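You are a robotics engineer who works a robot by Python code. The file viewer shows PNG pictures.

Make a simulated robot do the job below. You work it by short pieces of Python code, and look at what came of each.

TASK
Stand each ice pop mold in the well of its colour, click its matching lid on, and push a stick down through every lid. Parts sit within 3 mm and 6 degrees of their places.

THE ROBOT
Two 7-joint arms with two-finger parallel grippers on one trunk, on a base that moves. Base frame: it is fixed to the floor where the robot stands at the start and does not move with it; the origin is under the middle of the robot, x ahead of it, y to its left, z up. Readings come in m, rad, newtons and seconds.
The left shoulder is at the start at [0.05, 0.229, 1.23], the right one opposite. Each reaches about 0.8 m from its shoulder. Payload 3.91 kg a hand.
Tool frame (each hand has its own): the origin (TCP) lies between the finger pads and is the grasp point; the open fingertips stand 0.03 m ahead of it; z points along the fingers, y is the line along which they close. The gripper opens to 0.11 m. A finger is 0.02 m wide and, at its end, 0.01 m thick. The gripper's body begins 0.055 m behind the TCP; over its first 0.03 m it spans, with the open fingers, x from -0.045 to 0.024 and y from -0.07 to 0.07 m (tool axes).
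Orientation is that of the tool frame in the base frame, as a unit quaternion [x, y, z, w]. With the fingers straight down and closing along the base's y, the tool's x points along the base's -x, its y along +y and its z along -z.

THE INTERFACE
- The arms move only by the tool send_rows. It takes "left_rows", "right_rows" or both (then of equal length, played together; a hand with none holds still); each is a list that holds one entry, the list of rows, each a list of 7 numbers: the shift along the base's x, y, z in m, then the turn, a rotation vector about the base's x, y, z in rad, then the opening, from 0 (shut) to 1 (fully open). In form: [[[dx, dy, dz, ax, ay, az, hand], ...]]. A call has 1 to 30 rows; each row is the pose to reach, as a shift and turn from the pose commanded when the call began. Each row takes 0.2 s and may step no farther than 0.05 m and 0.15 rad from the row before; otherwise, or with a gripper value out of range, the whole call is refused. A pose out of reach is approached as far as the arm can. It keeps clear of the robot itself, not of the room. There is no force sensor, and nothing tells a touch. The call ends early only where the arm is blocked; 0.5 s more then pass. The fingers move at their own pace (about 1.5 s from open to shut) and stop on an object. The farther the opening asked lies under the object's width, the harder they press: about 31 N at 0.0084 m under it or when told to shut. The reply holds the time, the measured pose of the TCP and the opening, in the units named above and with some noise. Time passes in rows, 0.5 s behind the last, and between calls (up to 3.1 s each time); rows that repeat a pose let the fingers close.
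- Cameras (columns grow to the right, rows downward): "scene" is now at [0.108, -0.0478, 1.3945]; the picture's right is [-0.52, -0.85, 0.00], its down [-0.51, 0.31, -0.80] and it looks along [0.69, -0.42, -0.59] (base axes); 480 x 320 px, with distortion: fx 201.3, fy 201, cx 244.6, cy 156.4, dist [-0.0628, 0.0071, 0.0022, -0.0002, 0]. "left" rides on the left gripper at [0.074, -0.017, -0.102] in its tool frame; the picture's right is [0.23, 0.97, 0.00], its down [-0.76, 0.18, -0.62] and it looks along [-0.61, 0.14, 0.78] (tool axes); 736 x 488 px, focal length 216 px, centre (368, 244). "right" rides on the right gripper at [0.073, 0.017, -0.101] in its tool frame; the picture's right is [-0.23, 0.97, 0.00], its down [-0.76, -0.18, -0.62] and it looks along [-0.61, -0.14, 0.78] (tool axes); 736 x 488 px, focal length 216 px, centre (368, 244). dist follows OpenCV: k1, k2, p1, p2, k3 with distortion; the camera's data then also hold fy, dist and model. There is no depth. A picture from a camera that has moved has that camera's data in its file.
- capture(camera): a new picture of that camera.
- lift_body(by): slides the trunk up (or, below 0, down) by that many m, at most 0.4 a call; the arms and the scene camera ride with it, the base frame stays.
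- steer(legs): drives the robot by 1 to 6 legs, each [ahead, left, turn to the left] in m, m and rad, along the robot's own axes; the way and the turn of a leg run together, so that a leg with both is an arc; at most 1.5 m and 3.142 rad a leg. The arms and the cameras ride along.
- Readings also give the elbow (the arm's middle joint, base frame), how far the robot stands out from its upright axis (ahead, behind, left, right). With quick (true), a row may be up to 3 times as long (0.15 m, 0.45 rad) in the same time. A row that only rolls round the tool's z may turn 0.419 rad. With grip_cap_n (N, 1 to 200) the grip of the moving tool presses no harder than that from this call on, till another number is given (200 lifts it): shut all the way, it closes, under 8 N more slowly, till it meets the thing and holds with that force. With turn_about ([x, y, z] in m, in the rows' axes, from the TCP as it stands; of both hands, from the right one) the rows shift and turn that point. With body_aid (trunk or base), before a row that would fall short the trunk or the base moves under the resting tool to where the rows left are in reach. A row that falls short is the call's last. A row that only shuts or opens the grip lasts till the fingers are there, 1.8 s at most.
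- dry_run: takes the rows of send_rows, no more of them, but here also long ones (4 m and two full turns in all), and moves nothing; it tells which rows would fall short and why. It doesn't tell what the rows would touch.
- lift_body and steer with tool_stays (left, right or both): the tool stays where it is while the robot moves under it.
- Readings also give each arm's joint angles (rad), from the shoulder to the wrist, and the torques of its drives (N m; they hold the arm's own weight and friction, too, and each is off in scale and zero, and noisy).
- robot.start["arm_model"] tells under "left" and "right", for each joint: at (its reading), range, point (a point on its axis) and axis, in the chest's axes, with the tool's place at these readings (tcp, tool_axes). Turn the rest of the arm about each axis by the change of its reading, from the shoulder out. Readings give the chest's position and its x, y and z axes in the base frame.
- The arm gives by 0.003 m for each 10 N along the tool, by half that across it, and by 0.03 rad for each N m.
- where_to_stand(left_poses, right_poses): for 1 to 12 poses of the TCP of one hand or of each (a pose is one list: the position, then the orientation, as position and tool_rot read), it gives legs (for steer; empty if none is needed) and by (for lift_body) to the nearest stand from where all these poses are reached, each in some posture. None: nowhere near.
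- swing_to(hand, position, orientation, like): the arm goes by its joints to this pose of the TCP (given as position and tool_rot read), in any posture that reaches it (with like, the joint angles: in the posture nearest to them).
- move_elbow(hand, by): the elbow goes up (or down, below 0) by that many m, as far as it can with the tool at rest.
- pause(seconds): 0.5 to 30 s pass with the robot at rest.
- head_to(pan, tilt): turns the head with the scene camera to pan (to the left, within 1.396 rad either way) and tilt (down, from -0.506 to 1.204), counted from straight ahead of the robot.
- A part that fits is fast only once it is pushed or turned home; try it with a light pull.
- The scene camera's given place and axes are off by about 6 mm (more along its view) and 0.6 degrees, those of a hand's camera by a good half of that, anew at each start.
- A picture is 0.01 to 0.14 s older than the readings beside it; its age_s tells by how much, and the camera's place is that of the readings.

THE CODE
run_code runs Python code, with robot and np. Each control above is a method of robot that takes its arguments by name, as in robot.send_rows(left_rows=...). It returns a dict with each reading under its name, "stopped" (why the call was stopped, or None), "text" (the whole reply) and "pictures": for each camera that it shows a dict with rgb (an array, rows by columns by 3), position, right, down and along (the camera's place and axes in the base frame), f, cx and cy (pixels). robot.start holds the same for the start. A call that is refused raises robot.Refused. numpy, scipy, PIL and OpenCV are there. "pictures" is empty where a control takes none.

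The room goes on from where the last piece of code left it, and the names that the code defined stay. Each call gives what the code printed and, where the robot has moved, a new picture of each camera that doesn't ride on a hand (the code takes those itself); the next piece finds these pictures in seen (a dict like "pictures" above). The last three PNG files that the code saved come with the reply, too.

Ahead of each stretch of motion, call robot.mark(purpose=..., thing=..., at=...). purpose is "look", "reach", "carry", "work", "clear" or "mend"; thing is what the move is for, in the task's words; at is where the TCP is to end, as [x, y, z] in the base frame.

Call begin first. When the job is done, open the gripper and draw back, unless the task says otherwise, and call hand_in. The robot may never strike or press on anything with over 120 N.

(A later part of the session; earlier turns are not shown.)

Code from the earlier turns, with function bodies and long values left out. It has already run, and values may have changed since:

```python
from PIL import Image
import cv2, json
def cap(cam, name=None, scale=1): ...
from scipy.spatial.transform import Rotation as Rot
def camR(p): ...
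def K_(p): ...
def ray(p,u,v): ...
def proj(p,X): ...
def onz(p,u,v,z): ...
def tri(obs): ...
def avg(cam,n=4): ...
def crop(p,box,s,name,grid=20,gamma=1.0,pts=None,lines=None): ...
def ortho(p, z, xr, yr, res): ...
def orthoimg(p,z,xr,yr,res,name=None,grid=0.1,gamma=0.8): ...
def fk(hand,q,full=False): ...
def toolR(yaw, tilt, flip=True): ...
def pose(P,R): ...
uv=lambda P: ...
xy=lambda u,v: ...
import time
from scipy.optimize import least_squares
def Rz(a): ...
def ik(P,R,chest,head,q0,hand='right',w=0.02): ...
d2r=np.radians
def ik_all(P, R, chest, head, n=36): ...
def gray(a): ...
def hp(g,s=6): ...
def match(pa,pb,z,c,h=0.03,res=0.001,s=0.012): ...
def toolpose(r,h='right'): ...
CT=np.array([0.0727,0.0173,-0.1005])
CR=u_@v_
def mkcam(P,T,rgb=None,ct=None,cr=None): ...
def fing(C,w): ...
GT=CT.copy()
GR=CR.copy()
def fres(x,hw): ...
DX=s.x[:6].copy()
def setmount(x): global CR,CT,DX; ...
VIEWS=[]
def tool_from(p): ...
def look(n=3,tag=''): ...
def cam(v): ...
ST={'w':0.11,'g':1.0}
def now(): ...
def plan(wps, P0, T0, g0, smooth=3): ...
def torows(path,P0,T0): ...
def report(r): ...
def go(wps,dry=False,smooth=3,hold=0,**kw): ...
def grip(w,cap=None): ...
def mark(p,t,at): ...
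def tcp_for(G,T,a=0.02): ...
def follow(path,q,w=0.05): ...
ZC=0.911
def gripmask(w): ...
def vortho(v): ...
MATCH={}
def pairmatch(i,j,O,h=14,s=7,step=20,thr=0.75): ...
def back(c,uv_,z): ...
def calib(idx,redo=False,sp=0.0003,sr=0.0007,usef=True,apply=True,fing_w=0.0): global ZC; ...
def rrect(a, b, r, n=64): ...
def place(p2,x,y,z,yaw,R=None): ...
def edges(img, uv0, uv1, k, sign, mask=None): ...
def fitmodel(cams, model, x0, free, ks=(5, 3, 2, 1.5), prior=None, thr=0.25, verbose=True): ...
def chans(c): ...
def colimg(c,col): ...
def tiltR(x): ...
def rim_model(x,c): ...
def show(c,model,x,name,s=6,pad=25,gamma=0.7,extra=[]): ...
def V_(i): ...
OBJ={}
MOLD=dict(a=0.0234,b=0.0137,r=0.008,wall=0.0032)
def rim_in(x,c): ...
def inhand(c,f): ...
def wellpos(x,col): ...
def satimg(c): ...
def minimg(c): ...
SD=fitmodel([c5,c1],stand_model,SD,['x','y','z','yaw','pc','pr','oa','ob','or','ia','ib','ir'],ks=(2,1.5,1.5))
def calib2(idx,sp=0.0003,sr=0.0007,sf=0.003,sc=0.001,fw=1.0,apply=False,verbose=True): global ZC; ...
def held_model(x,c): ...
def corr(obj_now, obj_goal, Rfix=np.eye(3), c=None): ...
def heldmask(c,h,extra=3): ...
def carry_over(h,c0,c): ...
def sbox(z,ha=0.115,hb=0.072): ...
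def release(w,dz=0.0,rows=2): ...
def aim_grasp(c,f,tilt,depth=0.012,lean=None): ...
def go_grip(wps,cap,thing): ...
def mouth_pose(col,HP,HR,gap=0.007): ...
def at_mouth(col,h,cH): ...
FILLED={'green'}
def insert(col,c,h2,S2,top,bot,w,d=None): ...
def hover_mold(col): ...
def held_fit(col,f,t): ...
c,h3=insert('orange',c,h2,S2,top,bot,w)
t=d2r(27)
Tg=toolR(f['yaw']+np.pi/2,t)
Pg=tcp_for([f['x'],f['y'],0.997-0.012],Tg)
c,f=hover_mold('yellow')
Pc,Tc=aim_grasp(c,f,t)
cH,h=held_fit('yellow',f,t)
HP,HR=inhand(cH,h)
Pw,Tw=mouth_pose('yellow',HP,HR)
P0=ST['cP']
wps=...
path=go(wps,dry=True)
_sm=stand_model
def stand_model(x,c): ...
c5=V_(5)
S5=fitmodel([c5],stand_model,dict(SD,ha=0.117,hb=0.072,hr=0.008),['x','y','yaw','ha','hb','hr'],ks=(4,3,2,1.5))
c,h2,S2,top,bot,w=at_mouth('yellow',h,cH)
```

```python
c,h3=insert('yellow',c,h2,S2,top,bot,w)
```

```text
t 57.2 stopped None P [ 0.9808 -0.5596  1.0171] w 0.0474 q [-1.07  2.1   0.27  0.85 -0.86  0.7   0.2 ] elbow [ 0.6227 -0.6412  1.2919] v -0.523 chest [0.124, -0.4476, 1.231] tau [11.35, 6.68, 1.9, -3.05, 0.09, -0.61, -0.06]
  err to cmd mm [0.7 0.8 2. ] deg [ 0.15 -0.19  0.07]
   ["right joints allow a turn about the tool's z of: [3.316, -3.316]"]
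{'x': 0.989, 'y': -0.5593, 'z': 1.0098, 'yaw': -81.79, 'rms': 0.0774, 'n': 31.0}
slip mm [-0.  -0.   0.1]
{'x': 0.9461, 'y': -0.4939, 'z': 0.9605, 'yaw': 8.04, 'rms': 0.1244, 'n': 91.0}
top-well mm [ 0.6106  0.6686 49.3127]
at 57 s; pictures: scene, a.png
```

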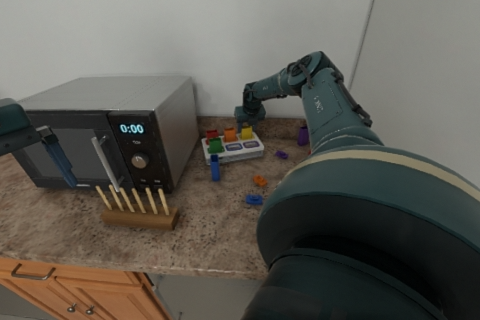

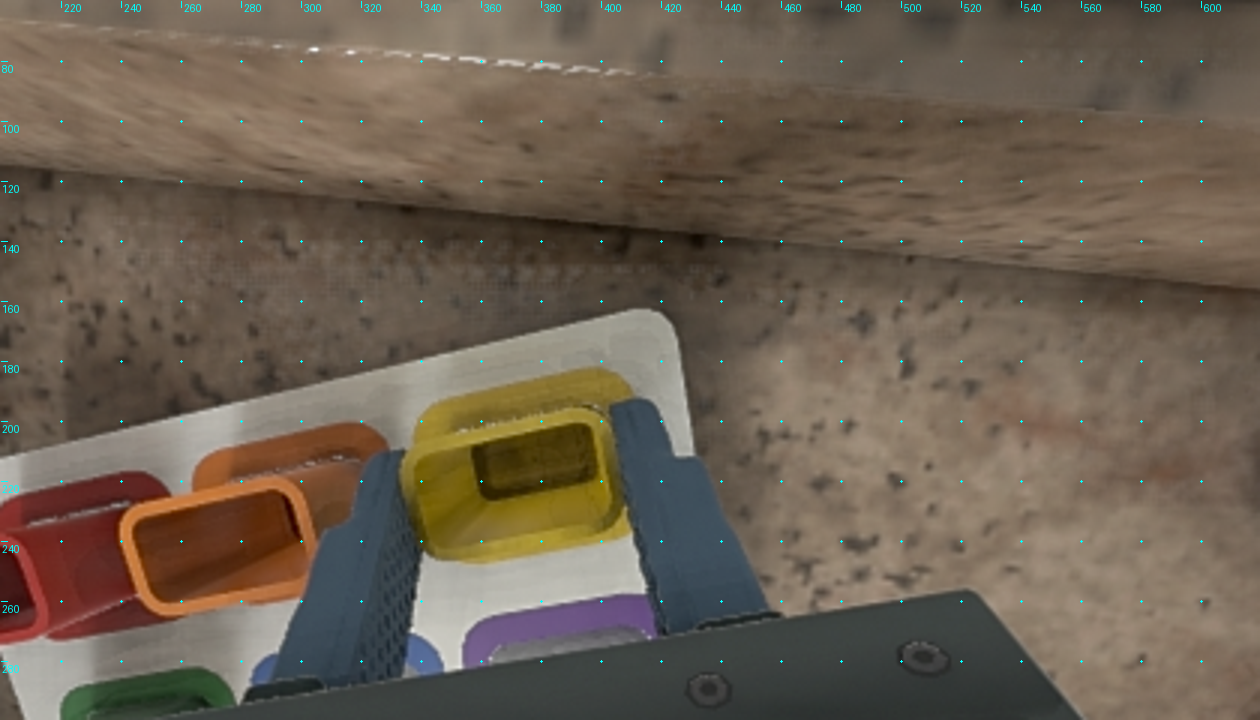

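```python
print('backsplash',uv(onz(c,400,135.5,ZC)),uv(onz(c,560,150.5,ZC)),[uv(onz(c,400,83,z)) for z in(1.0,1.01,1.02)])
mark('clear','yellow mold',ST['cP']+[0,0,0.05])
release(0.056); FILLED.add('yellow'); OBJ['yellow']=h3
f=OBJ['blue']; t=d2r(25); Tg=toolR(f['yaw']+np.pi/2,t); Pg=tcp_for([f['x'],f['y'],0.997-0.012],Tg)
P0=ST['cP']
wps=[(P0+[0,0,0.055],None,0.056),(Pg+[0.02,-0.015,0.072],toolR(d2r(80),t),0.07),(Pg+[0,0,0.055],Tg,0.07)]
path=go(wps,dry=True)
mark('reach','blue mold',Pg)
go(wps)
c,f=hover_mold('blue')
Pc,Tc=aim_grasp(c,f,t); print(Pc-ST['cP'])
```

```text
backsplash [ 1.1493 -0.3909] [ 1.148  -0.5429] [array([ 1.1546, -0.3872]), array([ 1.1501, -0.3875]), array([ 1.1456, -0.3878])]
t 57.8 stopped None P [ 0.9796 -0.5589  1.0147] w 0.0565 q [-1.06  2.1   0.26  0.86 -0.86  0.7   0.21] elbow [ 0.6201 -0.6397  1.2897] v -0.522 chest [0.1242, -0.4475, 1.2309] tau [11.87, 5.75, 2.07, -3.99, 0.02, -0.46, -0.19]
  err to cmd mm [-0.5  1.5 -0.3] deg [ 0.06 -0.21  0.13]
   ["right joints allow a turn about the tool's z of: [3.316, -3.316]"]
14 rows: every row is in reach
t 61.2 stopped None P [ 0.796  -0.4295  1.0563] w 0.0701 q [-0.58  1.88  0.32  1.52 -0.97  0.98 -0.82] elbow [ 0.5884 -0.7173  1.3005] v -0.604 chest [0.1245, -0.4476, 1.23] tau [9.98, 8.65, 4.3, -1.22, 0.24, -0.37, -0.1]
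  err to cmd mm [-0.8  0.6 -1.8] deg [ 0.03 -0.25 -0.24]
   ["right joints allow a turn about the tool's z of: [4.712, -2.269]"]
{'x': 0.7992, 'y': -0.4204, 'yaw': -0.82, 'rms': 0.1728, 'n': 101.0}
{'x': 0.7993, 'y': -0.4203, 'z': 0.9973, 'yaw': -0.8, 'rms': 0.1742, 'n': 102.0}
[ 0.0032  0.0007 -0.0529]
at 61 s; pictures: scene, a.png
```

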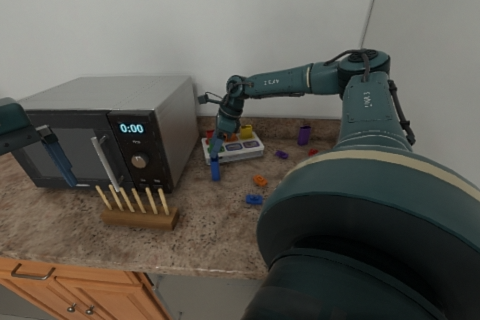

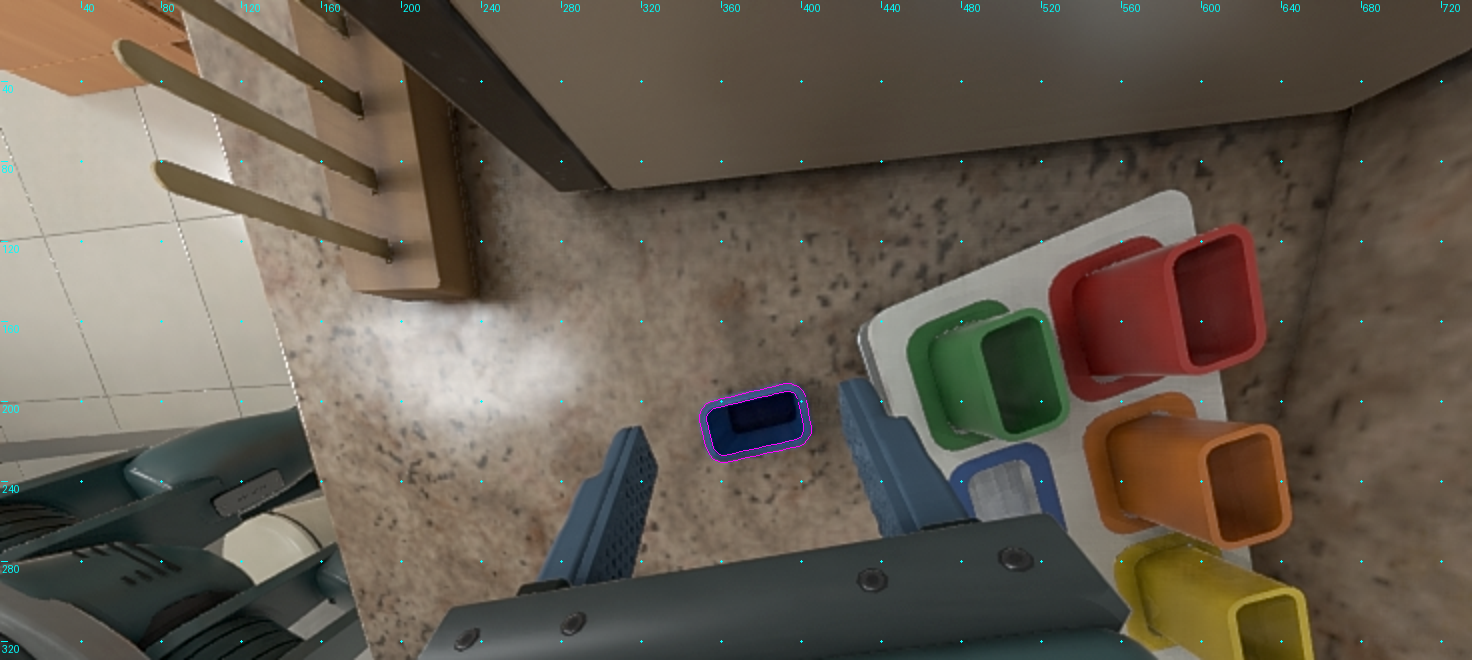

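```python
go_grip([(Pc+[0,0,0.03],Tc,0.068,0.6),(Pc,Tc,0.064,0.5)],14,'blue mold')
cH,h=held_fit('blue',f,t); HP,HR=inhand(cH,h)
assert 0.046<ST['w']<0.049 and h['rms']<0.3
Pw,Tw=mouth_pose('blue',HP,HR); P0=ST['cP']
wps=[(P0+[0,0,0.05],None),(np.r_[0.82,-0.49,1.085],toolR(d2r(40),t)),(np.r_[0.865,-0.505,1.085],toolR(d2r(12),t)),(np.r_[Pw[:2],1.08],Tw),(Pw,Tw,None,0.5)]
path=go(wps,dry=True)
mark('carry','blue mold',Pw-[0,0,0.046])
go(wps)
c,h2,S2,top,bot,w=at_mouth('blue',h,cH)
```

```text
t 63.9 stopped None P [ 0.799  -0.4302  1.0056] w 0.0476 q [-0.78  1.9   0.36  1.47 -0.89  0.87 -0.93] elbow [ 0.5987 -0.7025  1.2932] v -0.588 chest [0.1246, -0.4475, 1.23] tau [9.59, 7.84, 4.11, -1.15, 0.27, -0.44, -0.08]
  err to cmd mm [-1.  -0.9  0.3] deg [ 0.11 -0.14 -0.11]
   ["right joints allow a turn about the tool's z of: [4.887, -2.094]"]
{'x': 0.7989, 'y': -0.4212, 'yaw': -0.5, 'rms': 0.5267, 'n': 36.0}
{'x': 0.7997, 'y': -0.4216, 'z': 0.996, 'yaw': -0.55, 'rms': 0.1663, 'n': 42.0}
in hand [0.0038 0.0006 0.0124]
15 rows: every row is in reach
t 67.3 stopped None P [ 0.9049 -0.4976  1.0652] w 0.0476 q [-0.65  2.07  0.18  1.34 -1.32  0.83  0.71] elbow [ 0.5962 -0.677   1.3378] v -0.563 chest [0.1238, -0.4474, 1.2312] tau [10.81, 8.58, 3.67, -2.79, -0.07, -0.5, -0.17]
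  err to cmd mm [1.  0.6 1.6] deg [ 0.02 -0.05  0.15]
   ["right joints allow a turn about the tool's z of: [2.793, -3.665]"]
{'x': 0.9136, 'y': -0.497, 'yaw': -82.08, 'rms': 0.1862, 'n': 83.0, 'rx': 0.5, 'ry': 0.41}
{'x': 0.9458, 'y': -0.4941, 'yaw': 8.0, 'rms': 0.2091, 'n': 160.0}
{'x': 0.9456, 'y': -0.4938, 'z': 0.9607, 'yaw': 8.06, 'rms': 0.1743, 'n': 161.0}
well-top [ -0.41  -1.41 -94.92] well-bottom [ 0.21 -2.17 -7.93] dyaw 0.14
at 67 s; pictures: scene, b.png, a.png
```

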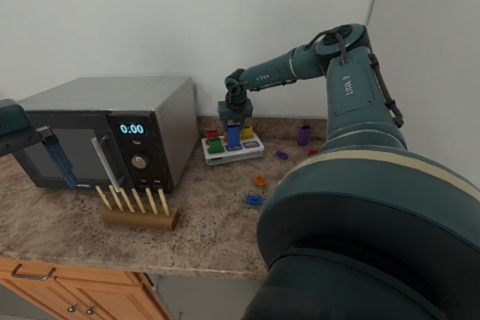

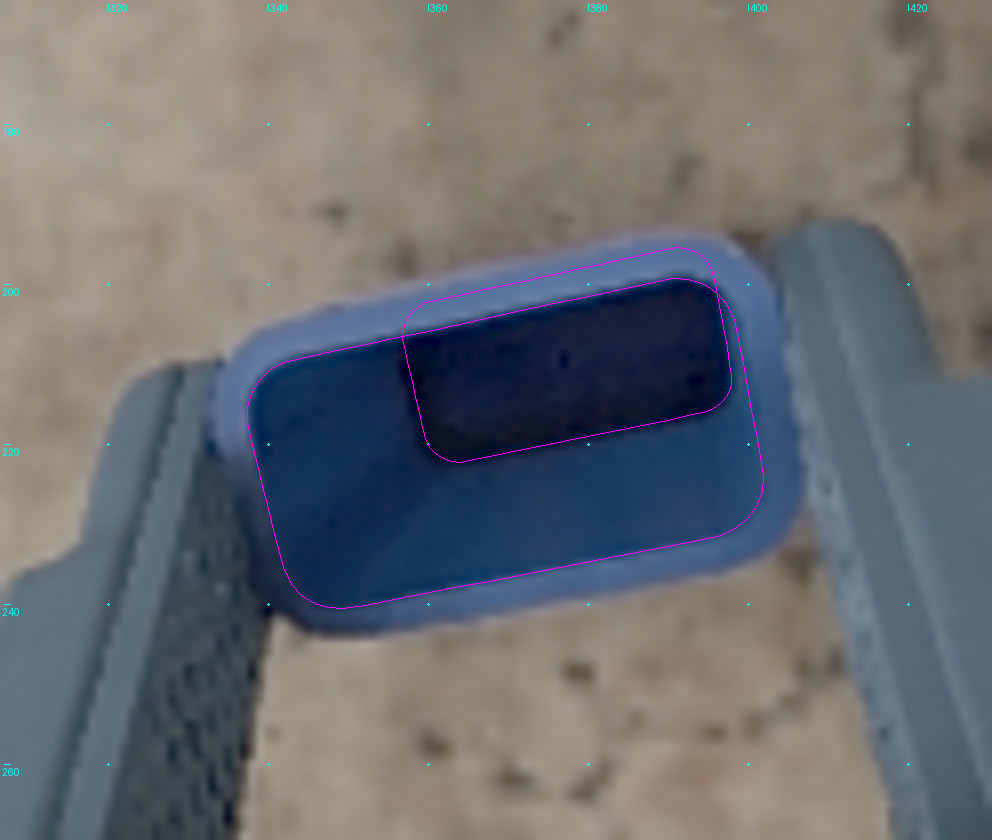

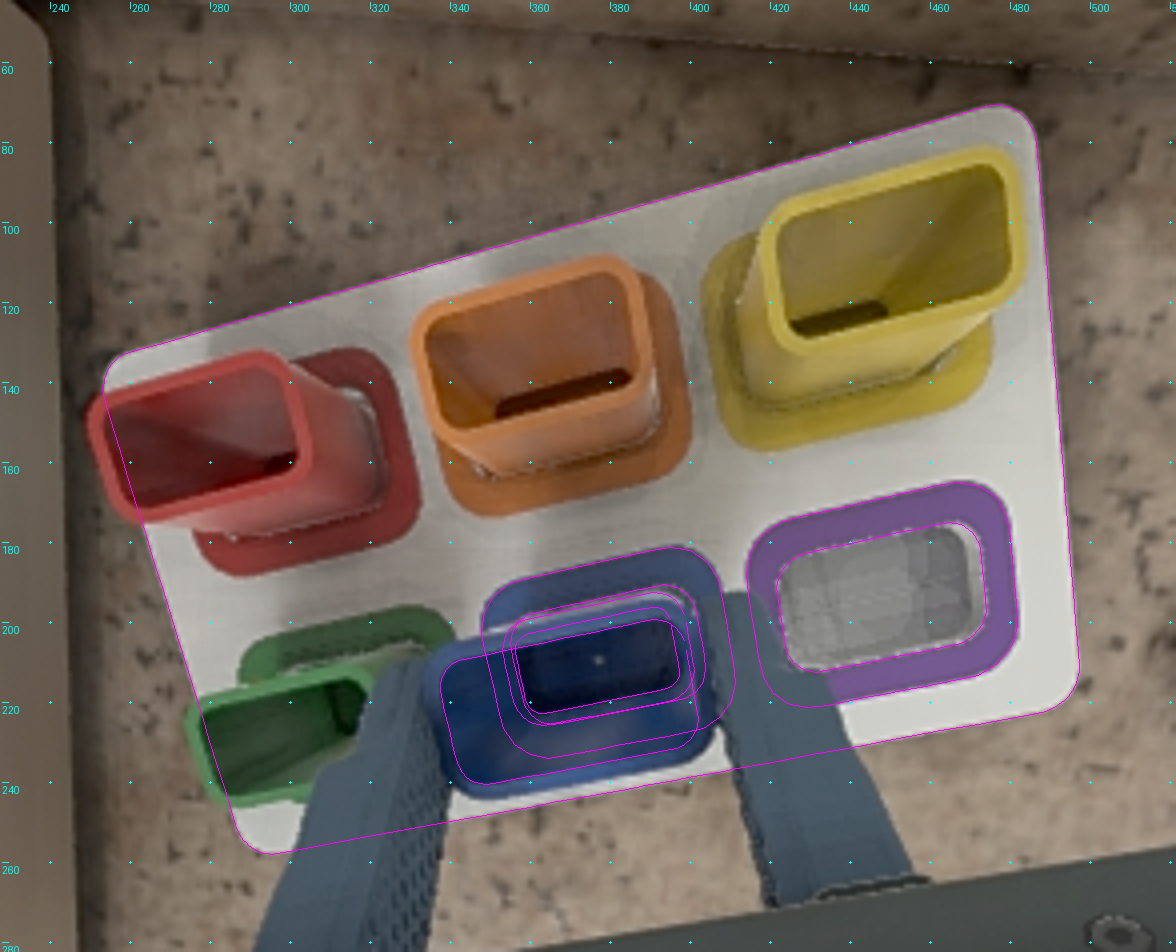

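```python
c,h3=insert('blue',c,h2,S2,top,bot,w)
f=OBJ['purple']; t=d2r(46); Tg=toolR(f['yaw']-np.pi/2,t); Pg=tcp_for([f['x'],f['y'],0.997-0.012],Tg)
P0=ST['cP']
wps=[(P0+[0,0,0.055],None,0.056),(Pg+[-0.015,0.04,0.068],Tg,0.07),(Pg+[0,0,0.05],Tg,0.07)]
path=go(wps+[(Pg,Tg)],dry=True); q=follow(path[::2]+[path[-1]],ST['q'])
```

```text
t 68.9 stopped None P [ 0.9034 -0.4997  1.0177] w 0.0476 q [-0.77  2.07  0.18  1.34 -1.34  0.71  0.75] elbow [ 0.6057 -0.6659  1.3265] v -0.551 chest [0.1235, -0.4473, 1.2313] tau [10.91, 7.98, 2.86, -2.08, -0.05, -0.27, -0.11]
  err to cmd mm [-0.4  0.3  1.6] deg [-0.04 -0.11  0.06]
   ["right joints allow a turn about the tool's z of: [2.967, -3.665]"]
{'x': 0.912, 'y': -0.4986, 'z': 1.0073, 'yaw': -81.44, 'rms': 0.254, 'n': 32.0}
slip mm [-0.4 -0.6  0.8]
{'x': 0.9451, 'y': -0.4942, 'z': 0.9593, 'yaw': 8.13, 'rms': 0.2074, 'n': 172.0}
top-well mm [-0.7433  0.2662 47.9922]
12 rows: every row is in reach
[ 0.904 -0.5    1.028] [-0.74  2.07  0.17  1.34 -1.34  0.74  0.74] 0.0000 [ 0.6  -0.67  1.33] v -0.55
[ 0.908 -0.533  1.069] [-0.49  1.99  0.06  1.37 -1.39  0.81  0.65] 0.0001 [ 0.58 -0.7   1.33] v -0.59
[ 0.92  -0.617  1.069] [-0.08  1.93 -0.42  1.37 -1.31  0.62  0.39] 0.0002 [ 0.56 -0.75  1.33] v -0.64
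[ 0.933 -0.703  1.068] [ 0.3   1.89 -0.85  1.25 -1.03  0.5  -0.07] 0.0002 [ 0.53 -0.78  1.31] v -0.68
[ 0.948 -0.786  1.06 ] [ 0.65  1.8  -1.18  0.97 -0.64  0.55 -0.66] 0.0002 [ 0.53 -0.8   1.28] v -0.69
[ 0.958 -0.819  1.011] [ 0.67  1.64 -1.31  0.68 -0.32  0.62 -0.98] 0.0002 [ 0.55 -0.78  1.23] v -0.67
[ 0.958 -0.819  0.999] [ 0.66  1.61 -1.34  0.66 -0.26  0.61 -1.03] 0.0000 [ 0.56 -0.77  1.23] v -0.67
at 69 s; pictures: scene, a.png
```

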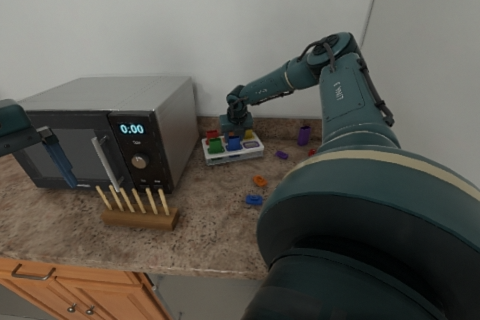

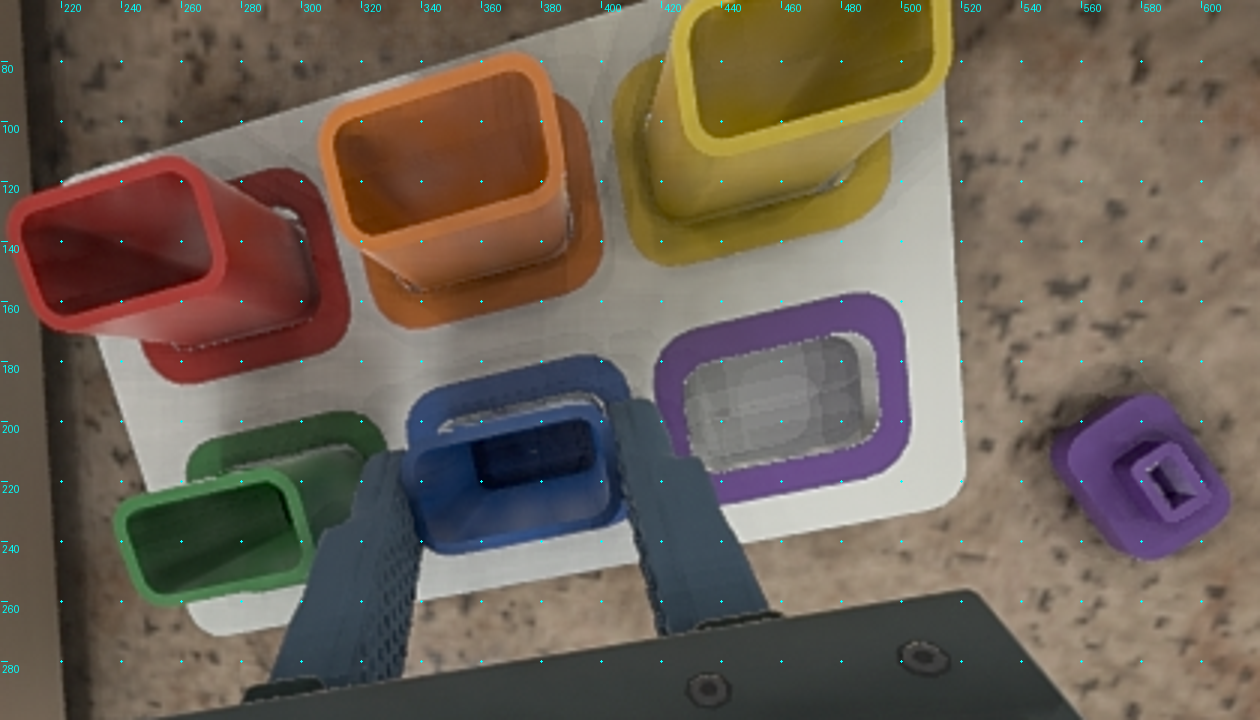

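```python
mark('clear','blue mold',ST['cP']+[0,0,0.05])
release(0.056); FILLED.add('blue'); OBJ['blue']=h3
wps[0]=(ST['cP']+[0,0,0.06],None,0.056,0.8)
mark('reach','purple mold',Pg)
go(wps)
c,f=hover_mold('purple')
Pc,Tc=aim_grasp(c,f,t); print(Pc-ST['cP'])
go([(Pc+[0,0,0.03],Tc,0.068,0.6),(Pc,Tc,0.064,0.5)],dry=True);
```

```text
t 69.5 stopped None P [ 0.9037 -0.4989  1.0181] w 0.0555 q [-0.78  2.07  0.18  1.34 -1.34  0.71  0.75] elbow [ 0.605  -0.6651  1.3248] v -0.550 chest [0.1237, -0.4472, 1.2312] tau [10.7, 7.82, 3.29, -2.54, -0.14, -0.51, -0.12]
  err to cmd mm [-0.1  1.1  1.9] deg [ 0.03 -0.1   0.12]
   ["right joints allow a turn about the tool's z of: [2.967, -3.665]"]
t 72.3 stopped None P [ 0.9602 -0.8191  1.0489] w 0.0699 q [ 0.83  1.69 -1.31  0.72 -0.57  0.68 -0.84] elbow [ 0.5469 -0.7834  1.246 ] v -0.677 chest [0.1236, -0.4472, 1.231] tau [2.67, 10.78, 2.75, -2.1, 0.33, -0.53, -0.12]
  err to cmd mm [ 1.9  0.2 -0. ] deg [ 0.01  0.02 -0.08]
   ["right joints allow a turn about the tool's z of: [4.014, -2.094]"]
{'x': 0.9754, 'y': -0.818, 'yaw': 108.06, 'rms': 0.1333, 'n': 101.0}
{'x': 0.9753, 'y': -0.8181, 'z': 0.9974, 'yaw': 108.05, 'rms': 0.1382, 'n': 102.0}
[ 0.0014 -0.0034 -0.0496]
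5 rows: every row is in reach
at 72 s; pictures: scene, a.png
```

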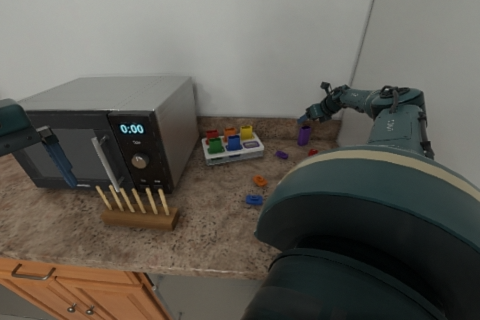

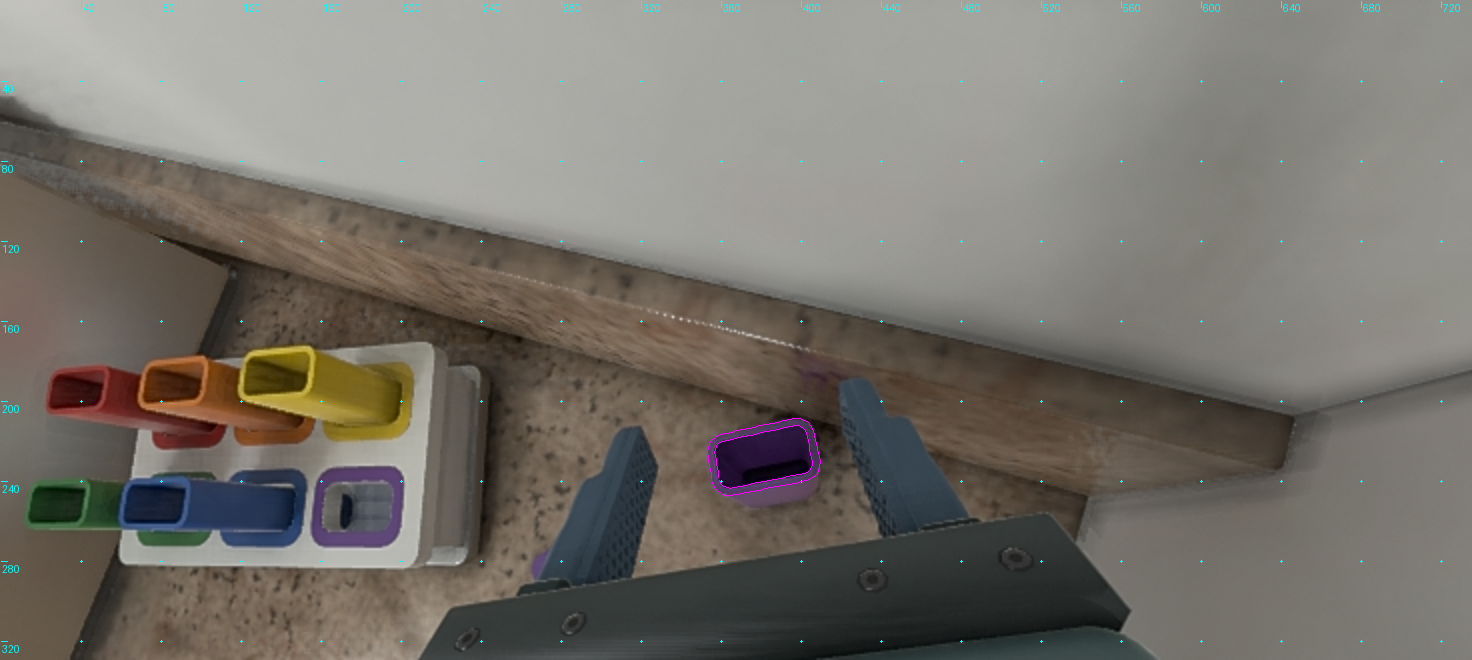

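```python
go_grip([(Pc+[0,0,0.028],Tc,0.066,0.5),(Pc,Tc,0.062,0.45)],14,'purple mold')
cH,h=held_fit('purple',f,t); HP,HR=inhand(cH,h)
Pw,Tw=mouth_pose('purple',HP,HR); P0=ST['cP']
wps=[(P0+[-0.004,0.002,0.07],None),(np.r_[0.905,-0.66,1.08],Tw),(np.r_[Pw[:2],1.075],Tw),(Pw,Tw,None,0.5)]
path=go(wps,dry=True); q=follow(path[::2]+[path[-1]],ST['q'])
```

```text
t 74.9 stopped None P [ 0.961  -0.8211  0.9976] w 0.0477 q [ 0.8   1.59 -1.46  0.6  -0.27  0.65 -1.05] elbow [ 0.5591 -0.7711  1.2244] v -0.662 chest [0.1238, -0.4473, 1.231] tau [2.86, 11.78, 2.12, -2.57, 0.29, -0.43, -0.12]
  err to cmd mm [ 1.4  1.6 -1.7] deg [ 0.19 -0.07 -0.07]
   ["right joints allow a turn about the tool's z of: [4.014, -1.92]"]
{'x': 0.9751, 'y': -0.8176, 'yaw': 108.04, 'rms': 0.1579, 'n': 54.0}
{'x': 0.9751, 'y': -0.8175, 'z': 0.9955, 'yaw': 108.04, 'rms': 0.1411, 'n': 54.0}
in hand [0.0085 0.001  0.0119]
10 rows: every row is in reach
[ 0.959 -0.822  1.012] [ 0.81  1.62 -1.43  0.64 -0.34  0.65 -1.  ] 0.0000 [ 0.55 -0.78  1.23] v -0.67
[ 0.948 -0.796  1.067] [ 0.63  1.81 -1.18  0.95 -0.58  0.56 -0.7 ] 0.0001 [ 0.53 -0.8   1.28] v -0.69
[ 0.922 -0.712  1.077] [ 0.08  2.06 -0.92  1.39 -0.5   0.18 -0.34] 0.0002 [ 0.53 -0.76  1.36] v -0.65
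[ 0.907 -0.623  1.078] [-0.35  2.32 -0.71  1.6  -0.28 -0.05 -0.16] 0.0001 [ 0.55 -0.67  1.42] v -0.56
[ 0.908 -0.57   1.062] [-0.55  2.42 -0.59  1.62 -0.18 -0.12 -0.09] 0.0000 [ 0.57 -0.62  1.41] v -0.51
[ 0.908 -0.569  1.056] [-0.57  2.42 -0.58  1.62 -0.18 -0.14 -0.09] 0.0000 [ 0.57 -0.62  1.41] v -0.51
at 75 s; pictures: scene, b.png
```

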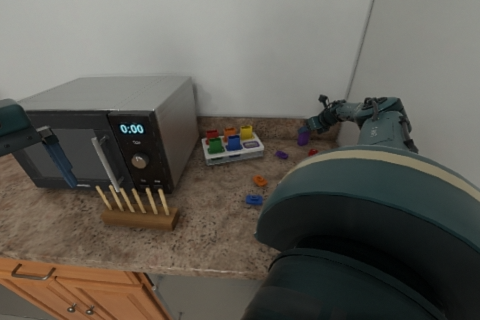

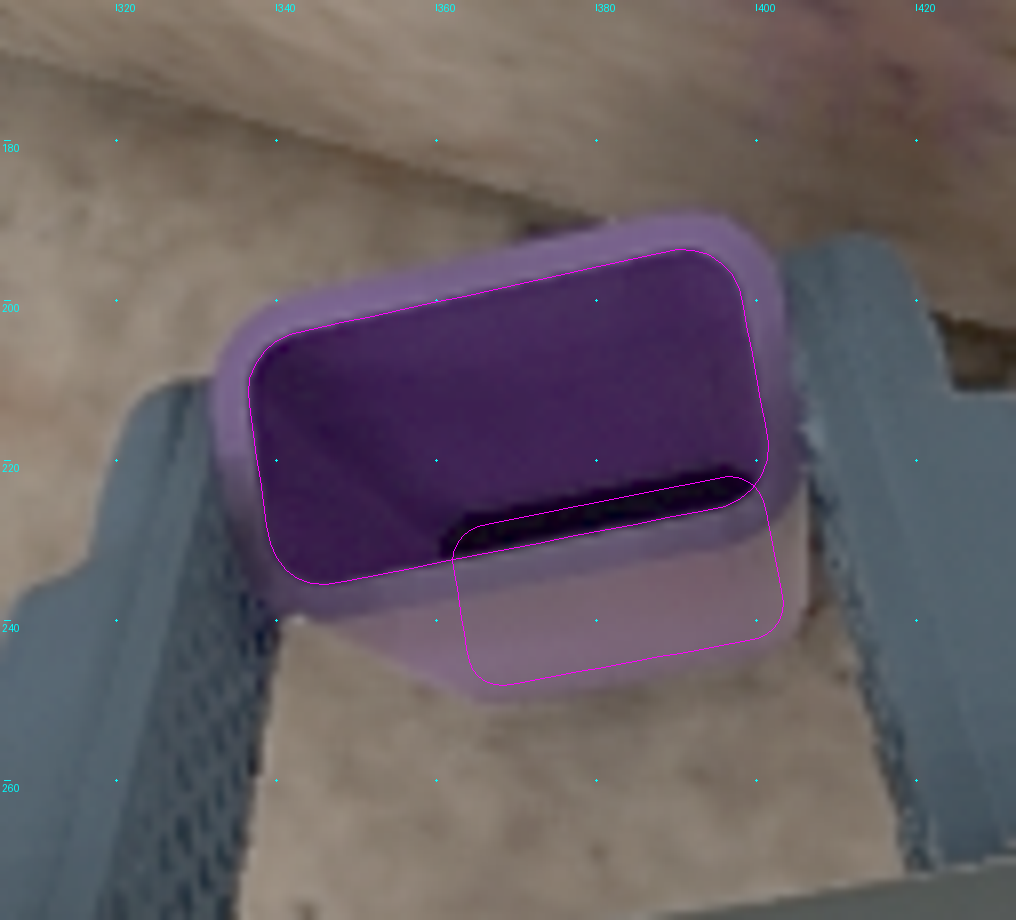

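```python
mark('carry','purple mold',Pw-[0,0,0.046])
go(wps)
c,h2,S2,top,bot,w=at_mouth('purple',h,cH)
```

```text
t 77.4 stopped None P [ 0.9088 -0.5683  1.0579] w 0.0477 q [-0.18  1.98 -0.41  1.62 -2.09  0.47  1.31] elbow [ 0.5597 -0.735   1.3422] v -0.627 chest [0.1239, -0.4473, 1.2313] tau [7.86, 12.15, 3.51, -1.86, -0.22, -0.34, -0.11]
  err to cmd mm [0.7 1.  1.8] deg [ 0.05 -0.01 -0.02]
   ["right joints allow a turn about the tool's z of: [1.92, -5.411]"]
{'x': 0.9232, 'y': -0.5673, 'yaw': 98.08, 'rms': 0.1682, 'n': 73.0, 'rx': 0.82, 'ry': -0.69}
{'x': 0.9466, 'y': -0.4941, 'yaw': 7.97, 'rms': 0.3536, 'n': 49.0}
{'x': 0.9461, 'y': -0.4942, 'z': 0.961, 'yaw': 8.14, 'rms': 0.0902, 'n': 50.0}
well-top [  0.57  -2.13 -94.83] well-bottom [-0.47 -3.37 -7.84] dyaw 0.06
at 77 s; pictures: scene, a.png
```

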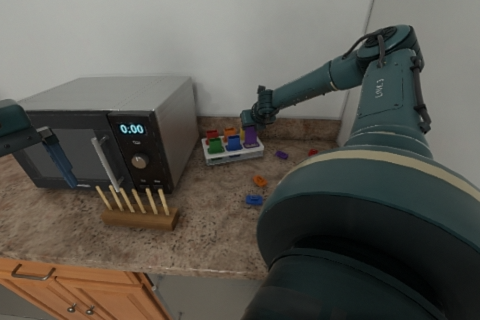

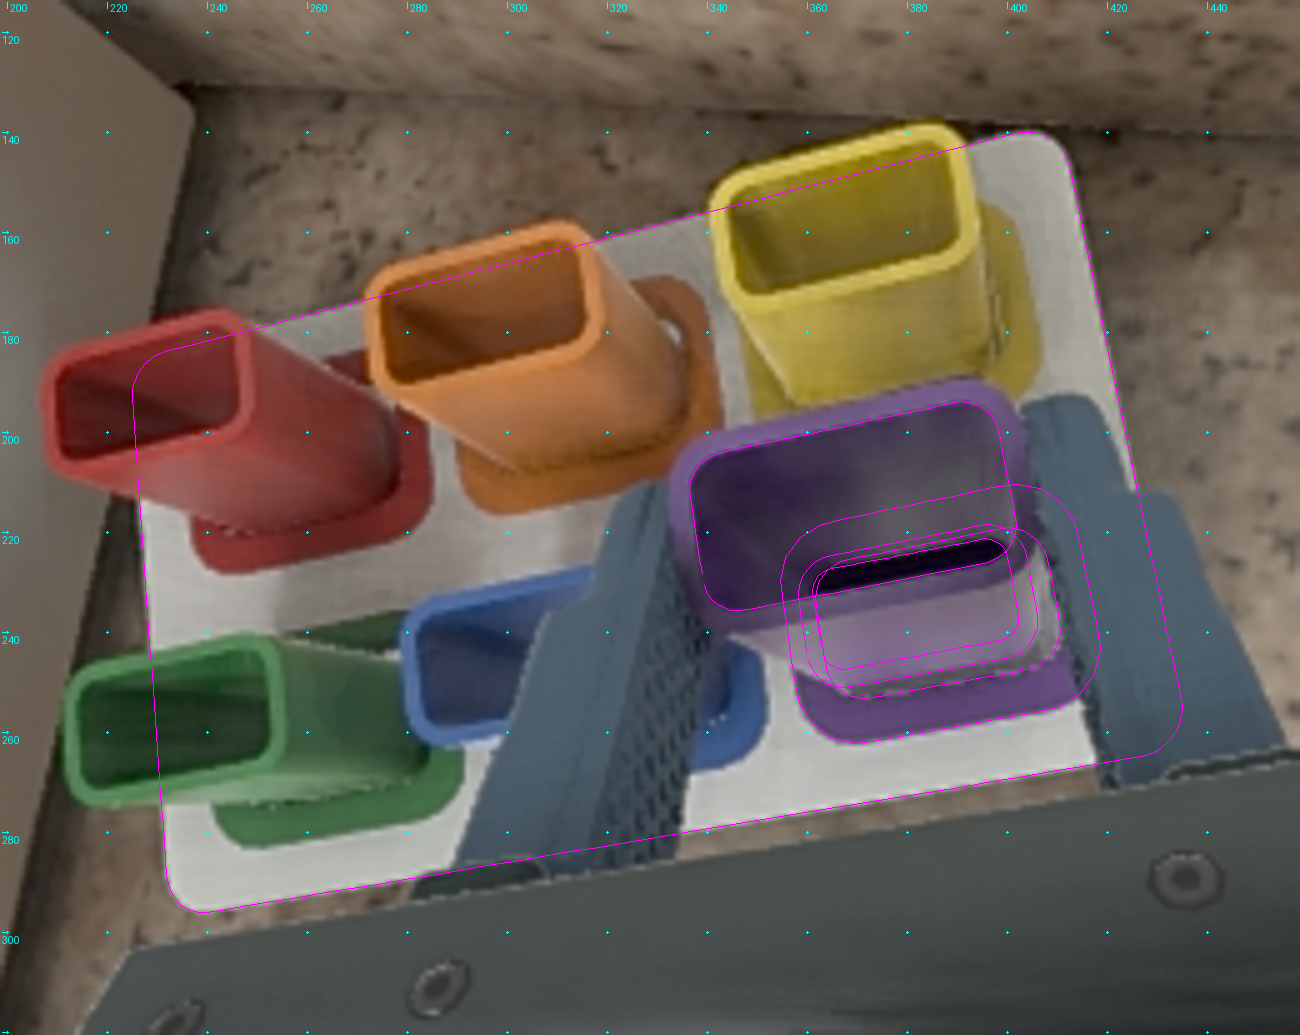

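```python
c,h3=insert('purple',c,h2,S2,top,bot,w,d=[0.0003,-0.0026,0])
print([(i,v['tag']) for i,v in enumerate(VIEWS)])
```

```text
t 78.9 stopped None P [ 0.9094 -0.57    1.0111] w 0.0477 q [-0.23  1.84 -0.34  1.59 -2.26  0.5   1.36] elbow [ 0.5706 -0.7497  1.2983] v -0.639 chest [0.1235, -0.4478, 1.23] tau [5.55, 10.87, 3.66, -1.34, -0.16, -0.17, -0.09]
  err to cmd mm [1.  1.8 2.3] deg [ 0.02 -0.25 -0.07]
   ["right joints allow a turn about the tool's z of: [1.745, -5.411]"]
{'x': 0.924, 'y': -0.5688, 'z': 1.0084, 'yaw': 98.12, 'rms': 0.1551, 'n': 50.0}
slip mm [-0.3 -0.2  0.6]
{'x': 0.9471, 'y': -0.4934, 'z': 0.9597, 'yaw': 8.06, 'rms': 0.123, 'n': 66.0}
top-well mm [-0.6772 -0.2046 48.7228]
[(0, 'R0'), (1, 'R1'), (2, 'green hover'), (3, 'green pre'), (4, 'green held'), (5, 'green over well'), (6, 'green mouth'), (7, 'green in'), (8, 'green released'), (9, 'red hover'), (10, 'red held'), (11, 'red mouth'), (12, 'red in'), (13, 'red released'), (14, 'orange hover'), (15, 'orange pre'), (16, 'orange held'), (17, 'orange mouth'), (18, 'orange in'), (19, 'yellow hover'), (20, 'yellow held'), (21, 'yellow mouth'), (22, 'yellow in'), (23, 'blue hover'), (24, 'blue held'), (25, 'blue mouth'), (26, 'blue in'), (27, 'purple hover'), (28, 'purple held'), (29, 'purple mouth'), (30, 'purple in')]
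at 79 s; pictures: scene, a.png
```

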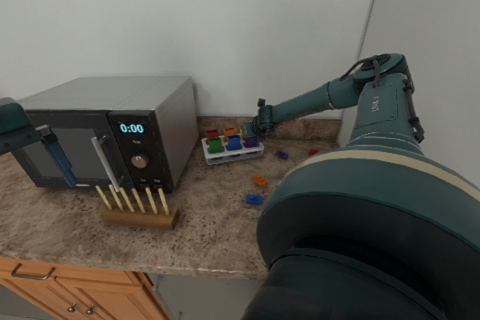

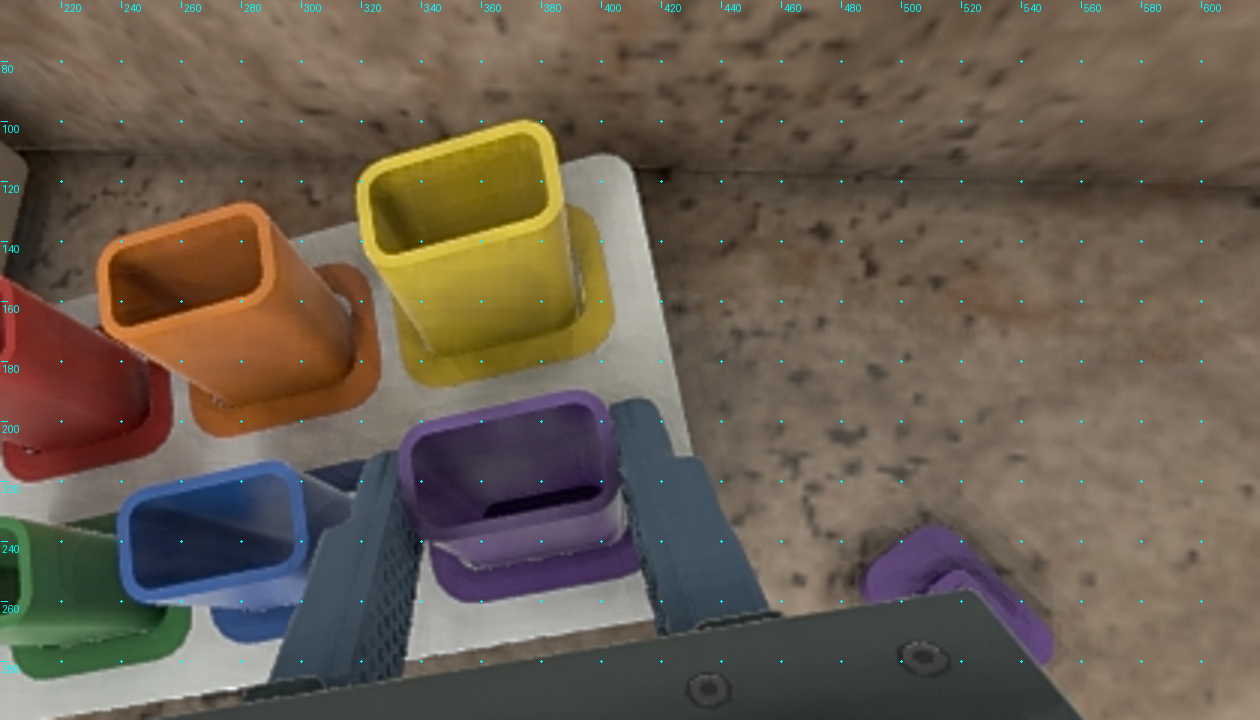

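```python
idx=[1,2,3,5,7,9,11,14,15,19,20,23,24,25,26,27,29,30]
t0=time.time()
s=calib2(idx,sp=0.0008,sr=0.0015,fw=1.0); print(time.time()-t0)
print({k:len(v) for k,v in MATCH.items() if len(v)>=4})
print(np.mean(ST['dm'],0)*1000,np.std(ST['dm'],0)*1000)
```

```text
mount [ 5.52 -0.25 -6.06  2.97  1.18  6.11] zc 0.9089 intr [-0.86 -0.51 -0.72] sd [0.39 0.24 0.75 0.73 0.51 1.11 0.9  1.27 0.07 0.17] cost 289.9
[[-0.64 -0.17 -1.31 -0.58  1.62 -0.51]
 [ 0.15 -0.4  -0.65  0.09 -0.43 -0.27]
 [-0.03  0.01 -0.3  -2.29 -0.29  1.12]
 [ 1.07 -0.27 -0.03 -0.07  0.06 -0.64]
 [-0.09 -0.72  0.62  0.8  -1.51  1.76]
 [ 1.54 -0.34  0.36  0.21 -0.76 -0.13]
 [ 0.43 -0.12  0.15  0.63  0.85  0.16]
 [-0.17  0.26  0.59 -1.57 -1.59 -1.22]
 [ 0.87 -0.2  -0.92  1.43 -0.34  0.81]
 [-0.06  0.03  0.59 -0.97  0.05 -1.42]
 [-0.82  0.2   0.7   0.42  0.4  -0.26]
 [-0.39 -0.05  0.14 -0.44 -0.4   1.47]
 [ 0.03  0.99  0.6   0.06  1.51  1.87]
 [ 0.26  0.39 -0.64 -1.06  1.01  0.  ]
 [ 0.39  0.55  0.3  -0.82  0.02 -0.19]
 [-0.68  0.32  0.2   0.35 -1.33 -0.21]
 [-0.21  0.25 -1.23 -0.39  0.38 -1.1 ]
 [-1.36 -0.64  0.05 -0.42  1.74 -0.24]]
25.842703342437744
{(0, 1): 48, (0, 2): 42, (1, 2): 70, (0, 3): 32, (1, 3): 62, (1, 5): 42, (2, 3): 115, (1, 7): 25, (1, 11): 28, (1, 14): 118, (1, 15): 90, (1, 19): 25, (1, 20): 30, (1, 23): 51, (1, 24): 59, (1, 25): 43, (1, 26): 27, (1, 27): 13, (1, 29): 28, (1, 30): 23, (2, 9): 22, (2, 19): 14, (2, 20): 8, (2, 23): 13, (2, 24): 20, (2, 25): 5, (3, 9): 8, (3, 19): 10, (3, 20): 5, (3, 23): 11, (3, 24): 18, (5, 7): 24, (5, 11): 44, (5, 14): 48, (5, 15): 40, (5, 25): 47, (5, 26): 46, (5, 29): 18, (5, 30): 28, (7, 11): 17, (7, 14): 24, (7, 15): 20, (7, 25): 8, (7, 26): 13, (7, 29): 6, (7, 30): 7, (9, 19): 11, (9, 20): 7, (11, 14): 33, (11, 15): 24, (11, 25): 35, (11, 26): 39, (11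, 29): 12, (11, 30): 22, (14, 15): 119, (14, 20): 5, (14, 23): 14, (14, 24): 9, (14, 25): 45, (14, 26): 37, (14, 27): 19, (14, 29): 19, (14, 30): 21, (15, 23): 5, (15, 25): 35, (15, 26): 24, (15, 27): 19, (15, 29): 12, (15, 30): 10, (19, 20): 46, (19, 23): 33, (19, 24): 35, (20, 23): 37, (20, 24): 37, (23, 24): 79, (23, 27): 4, (25, 26): 44, (25, 29): 26, (25, 30): 31, (26, 29): 14, (26, 30): 28, (29, 30): 23}
[-0.3862  0.1835 -0.1953  0.8805 -2.5758 -0.4042] [0.9291 0.7887 0.8992 1.7022 1.3259 1.2243]
at 79 s; pictures: none, as the robot has not moved
```

```python
def mkcam(P,T,rgb=None,ct=None,cr=None):
    ct=CT if ct is None else ct; cr=CR if cr is None else cr
    M=T@cr
    return dict(position=P+T@ct,right=M[:,0],down=M[:,1],along=M[:,2],f=216.3,cx=367.5,cy=243.5,rgb=rgb)
import inspect
def calib3(idx,sp=0.0008,sr=0.0015,fw=1.0,fixmount=False):
    global ZC
    need=[(i,j) for i in idx for j in idx if i<j and ((i,j) not in MATCH)]
    O={i:vortho(VIEWS[i]) for i in set(sum(need,()))}
    for i,j in need: MATCH[i,j]=pairmatch(i,j,O)
    prs=[(i,j) for i in idx for j in idx if i<j and len(MATCH[i,j])>=4]
    sub={k:MATCH[k][np.linspace(0,len(MATCH[k])-1,min(20,len(MATCH[k]))).astype(int)] for k in prs}
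    for i in idx: VIEWS[i].setdefault('P0',VIEWS[i]['P']); VIEWS[i].setdefault('T0',VIEWS[i]['T'])
    def res(x):
        ct=GT+x[:3]; cr=Rot.from_rotvec(x[3:6]).as_matrix()@GR; cs={};pr=[]
        for n,i in enumerate(idx):
            e=x[7+6*n:13+6*n]; v=VIEWS[i]
            cs[i]=mkcam(v['P0']+e[:3],Rot.from_rotvec(e[3:]).as_matrix()@v['T0'],None,ct,cr); pr+=[e[:3]/sp,e[3:]/sr]
        r=[(back(cs[i],sub[i,j][:,:2],x[6])-back(cs[j],sub[i,j][:,2:],x[6]))[:,:2].ravel()/0.0002 for i,j in prs]
        return np.concatenate(r+pr+[x[:3]/0.005,x[3:6]/0.007,fres(x,0.0095)*fw])
    s=least_squares(res,np.r_[DX,ZC,np.zeros(6*len(idx))],x_scale=0.001,loss='soft_l1',f_scale=1.5)
    print('mount',(s.x[:6]*1000).round(2),'zc %.4f'%s.x[6],'cost %.1f'%s.cost,fres(s.x,0.0095).round(1))
    setmount(s.x[:6]); ZC=s.x[6]
    for n,i in enumerate(idx):
        e=s.x[7+6*n:13+6*n]; v=VIEWS[i]; v['P']=v['P0']+e[:3]; v['T']=Rot.from_rotvec(e[3:]).as_matrix()@v['T0']
    return s
s=calib3(idx)
for i,col,tt in((20,'yellow',27),(16,'orange',27),(10,'red',27),(28,'purple',46)):
    c=cam(VIEWS[i]); tt=d2r(tt); p=c['P']+c['T']@np.array([0.012*np.sin(tt),0.0005,0.02-0.012*np.cos(tt)]); yw=np.arctan2(c['T'][1,1],c['T'][0,1])
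    h=fitmodel([c],rim_in,dict(MOLD,x=p[0],y=p[1],z=p[2],yaw=yw,col=col),['x','y','z','yaw'],ks=(3,2,1.5),verbose=False); print(col,inhand(c,h)[0],np.degrees(h['yaw']-yw).round(2),h['rms'])
def tile(items,name,cols=3,sz=460,gamma=0.6):
    im=Image.new('RGB',(cols*sz,((len(items)+cols-1)//cols)*sz))
    for k,(c,P,hw,L) in enumerate(items):
        u,v=proj(c,P)[0]; u=int(u);v=int(v); sc=max(1,sz//(2*hw))
        crop(c,(u-hw,v-hw,u+hw,v+hw),sc,'/tmp/t.png',10,gamma,lines=L); im.paste(Image.open('/tmp/t.png'),((k%cols)*sz,(k//cols)*sz))
    im.save(name)
Pp=[0.89,-0.69,0.925]; Pr=[0.883,-0.82,0.925]
tile([(cam(VIEWS[i]),P,hw,None) for i,P,hw in((26,Pp,38),(25,Pp,32),(14,Pp,32),(15,Pp,45),(14,Pr,38),(7,Pp,45))],'a.png')
Pgr=[0.668,-0.69,0.925];Po=[0.747,-0.567,0.925];Py=[0.58,-0.705,0.925]
tile([(cam(VIEWS[i]),P,hw,None) for i,P,hw in((15,Pgr,28),(15,Po,28),(14,Po,28),(3,Py,32),(3,Pgr,28),(2,Py,28))],'b.png')
```

```text
mount [ 5.68 -0.34 -6.19  3.4   1.01  5.69] zc 0.9087 cost 251.4 [ 0.5 -1.2  0.5 -1.3  0.1 -0.1 -0.1  0.8 -0.1  0.4 -1.6]
yellow [0.0044 0.0003 0.01  ] 0.04 0.10350746913787207
orange [0.0049 0.0003 0.0097] 0.37 0.11811823077498895
red [0.0059 0.0004 0.0103] -0.02 0.10648497983210235
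purple [0.0088 0.0003 0.0118] 0.15 0.1417567541978155
at 79 s; pictures: a.png, t.png, b.png
```

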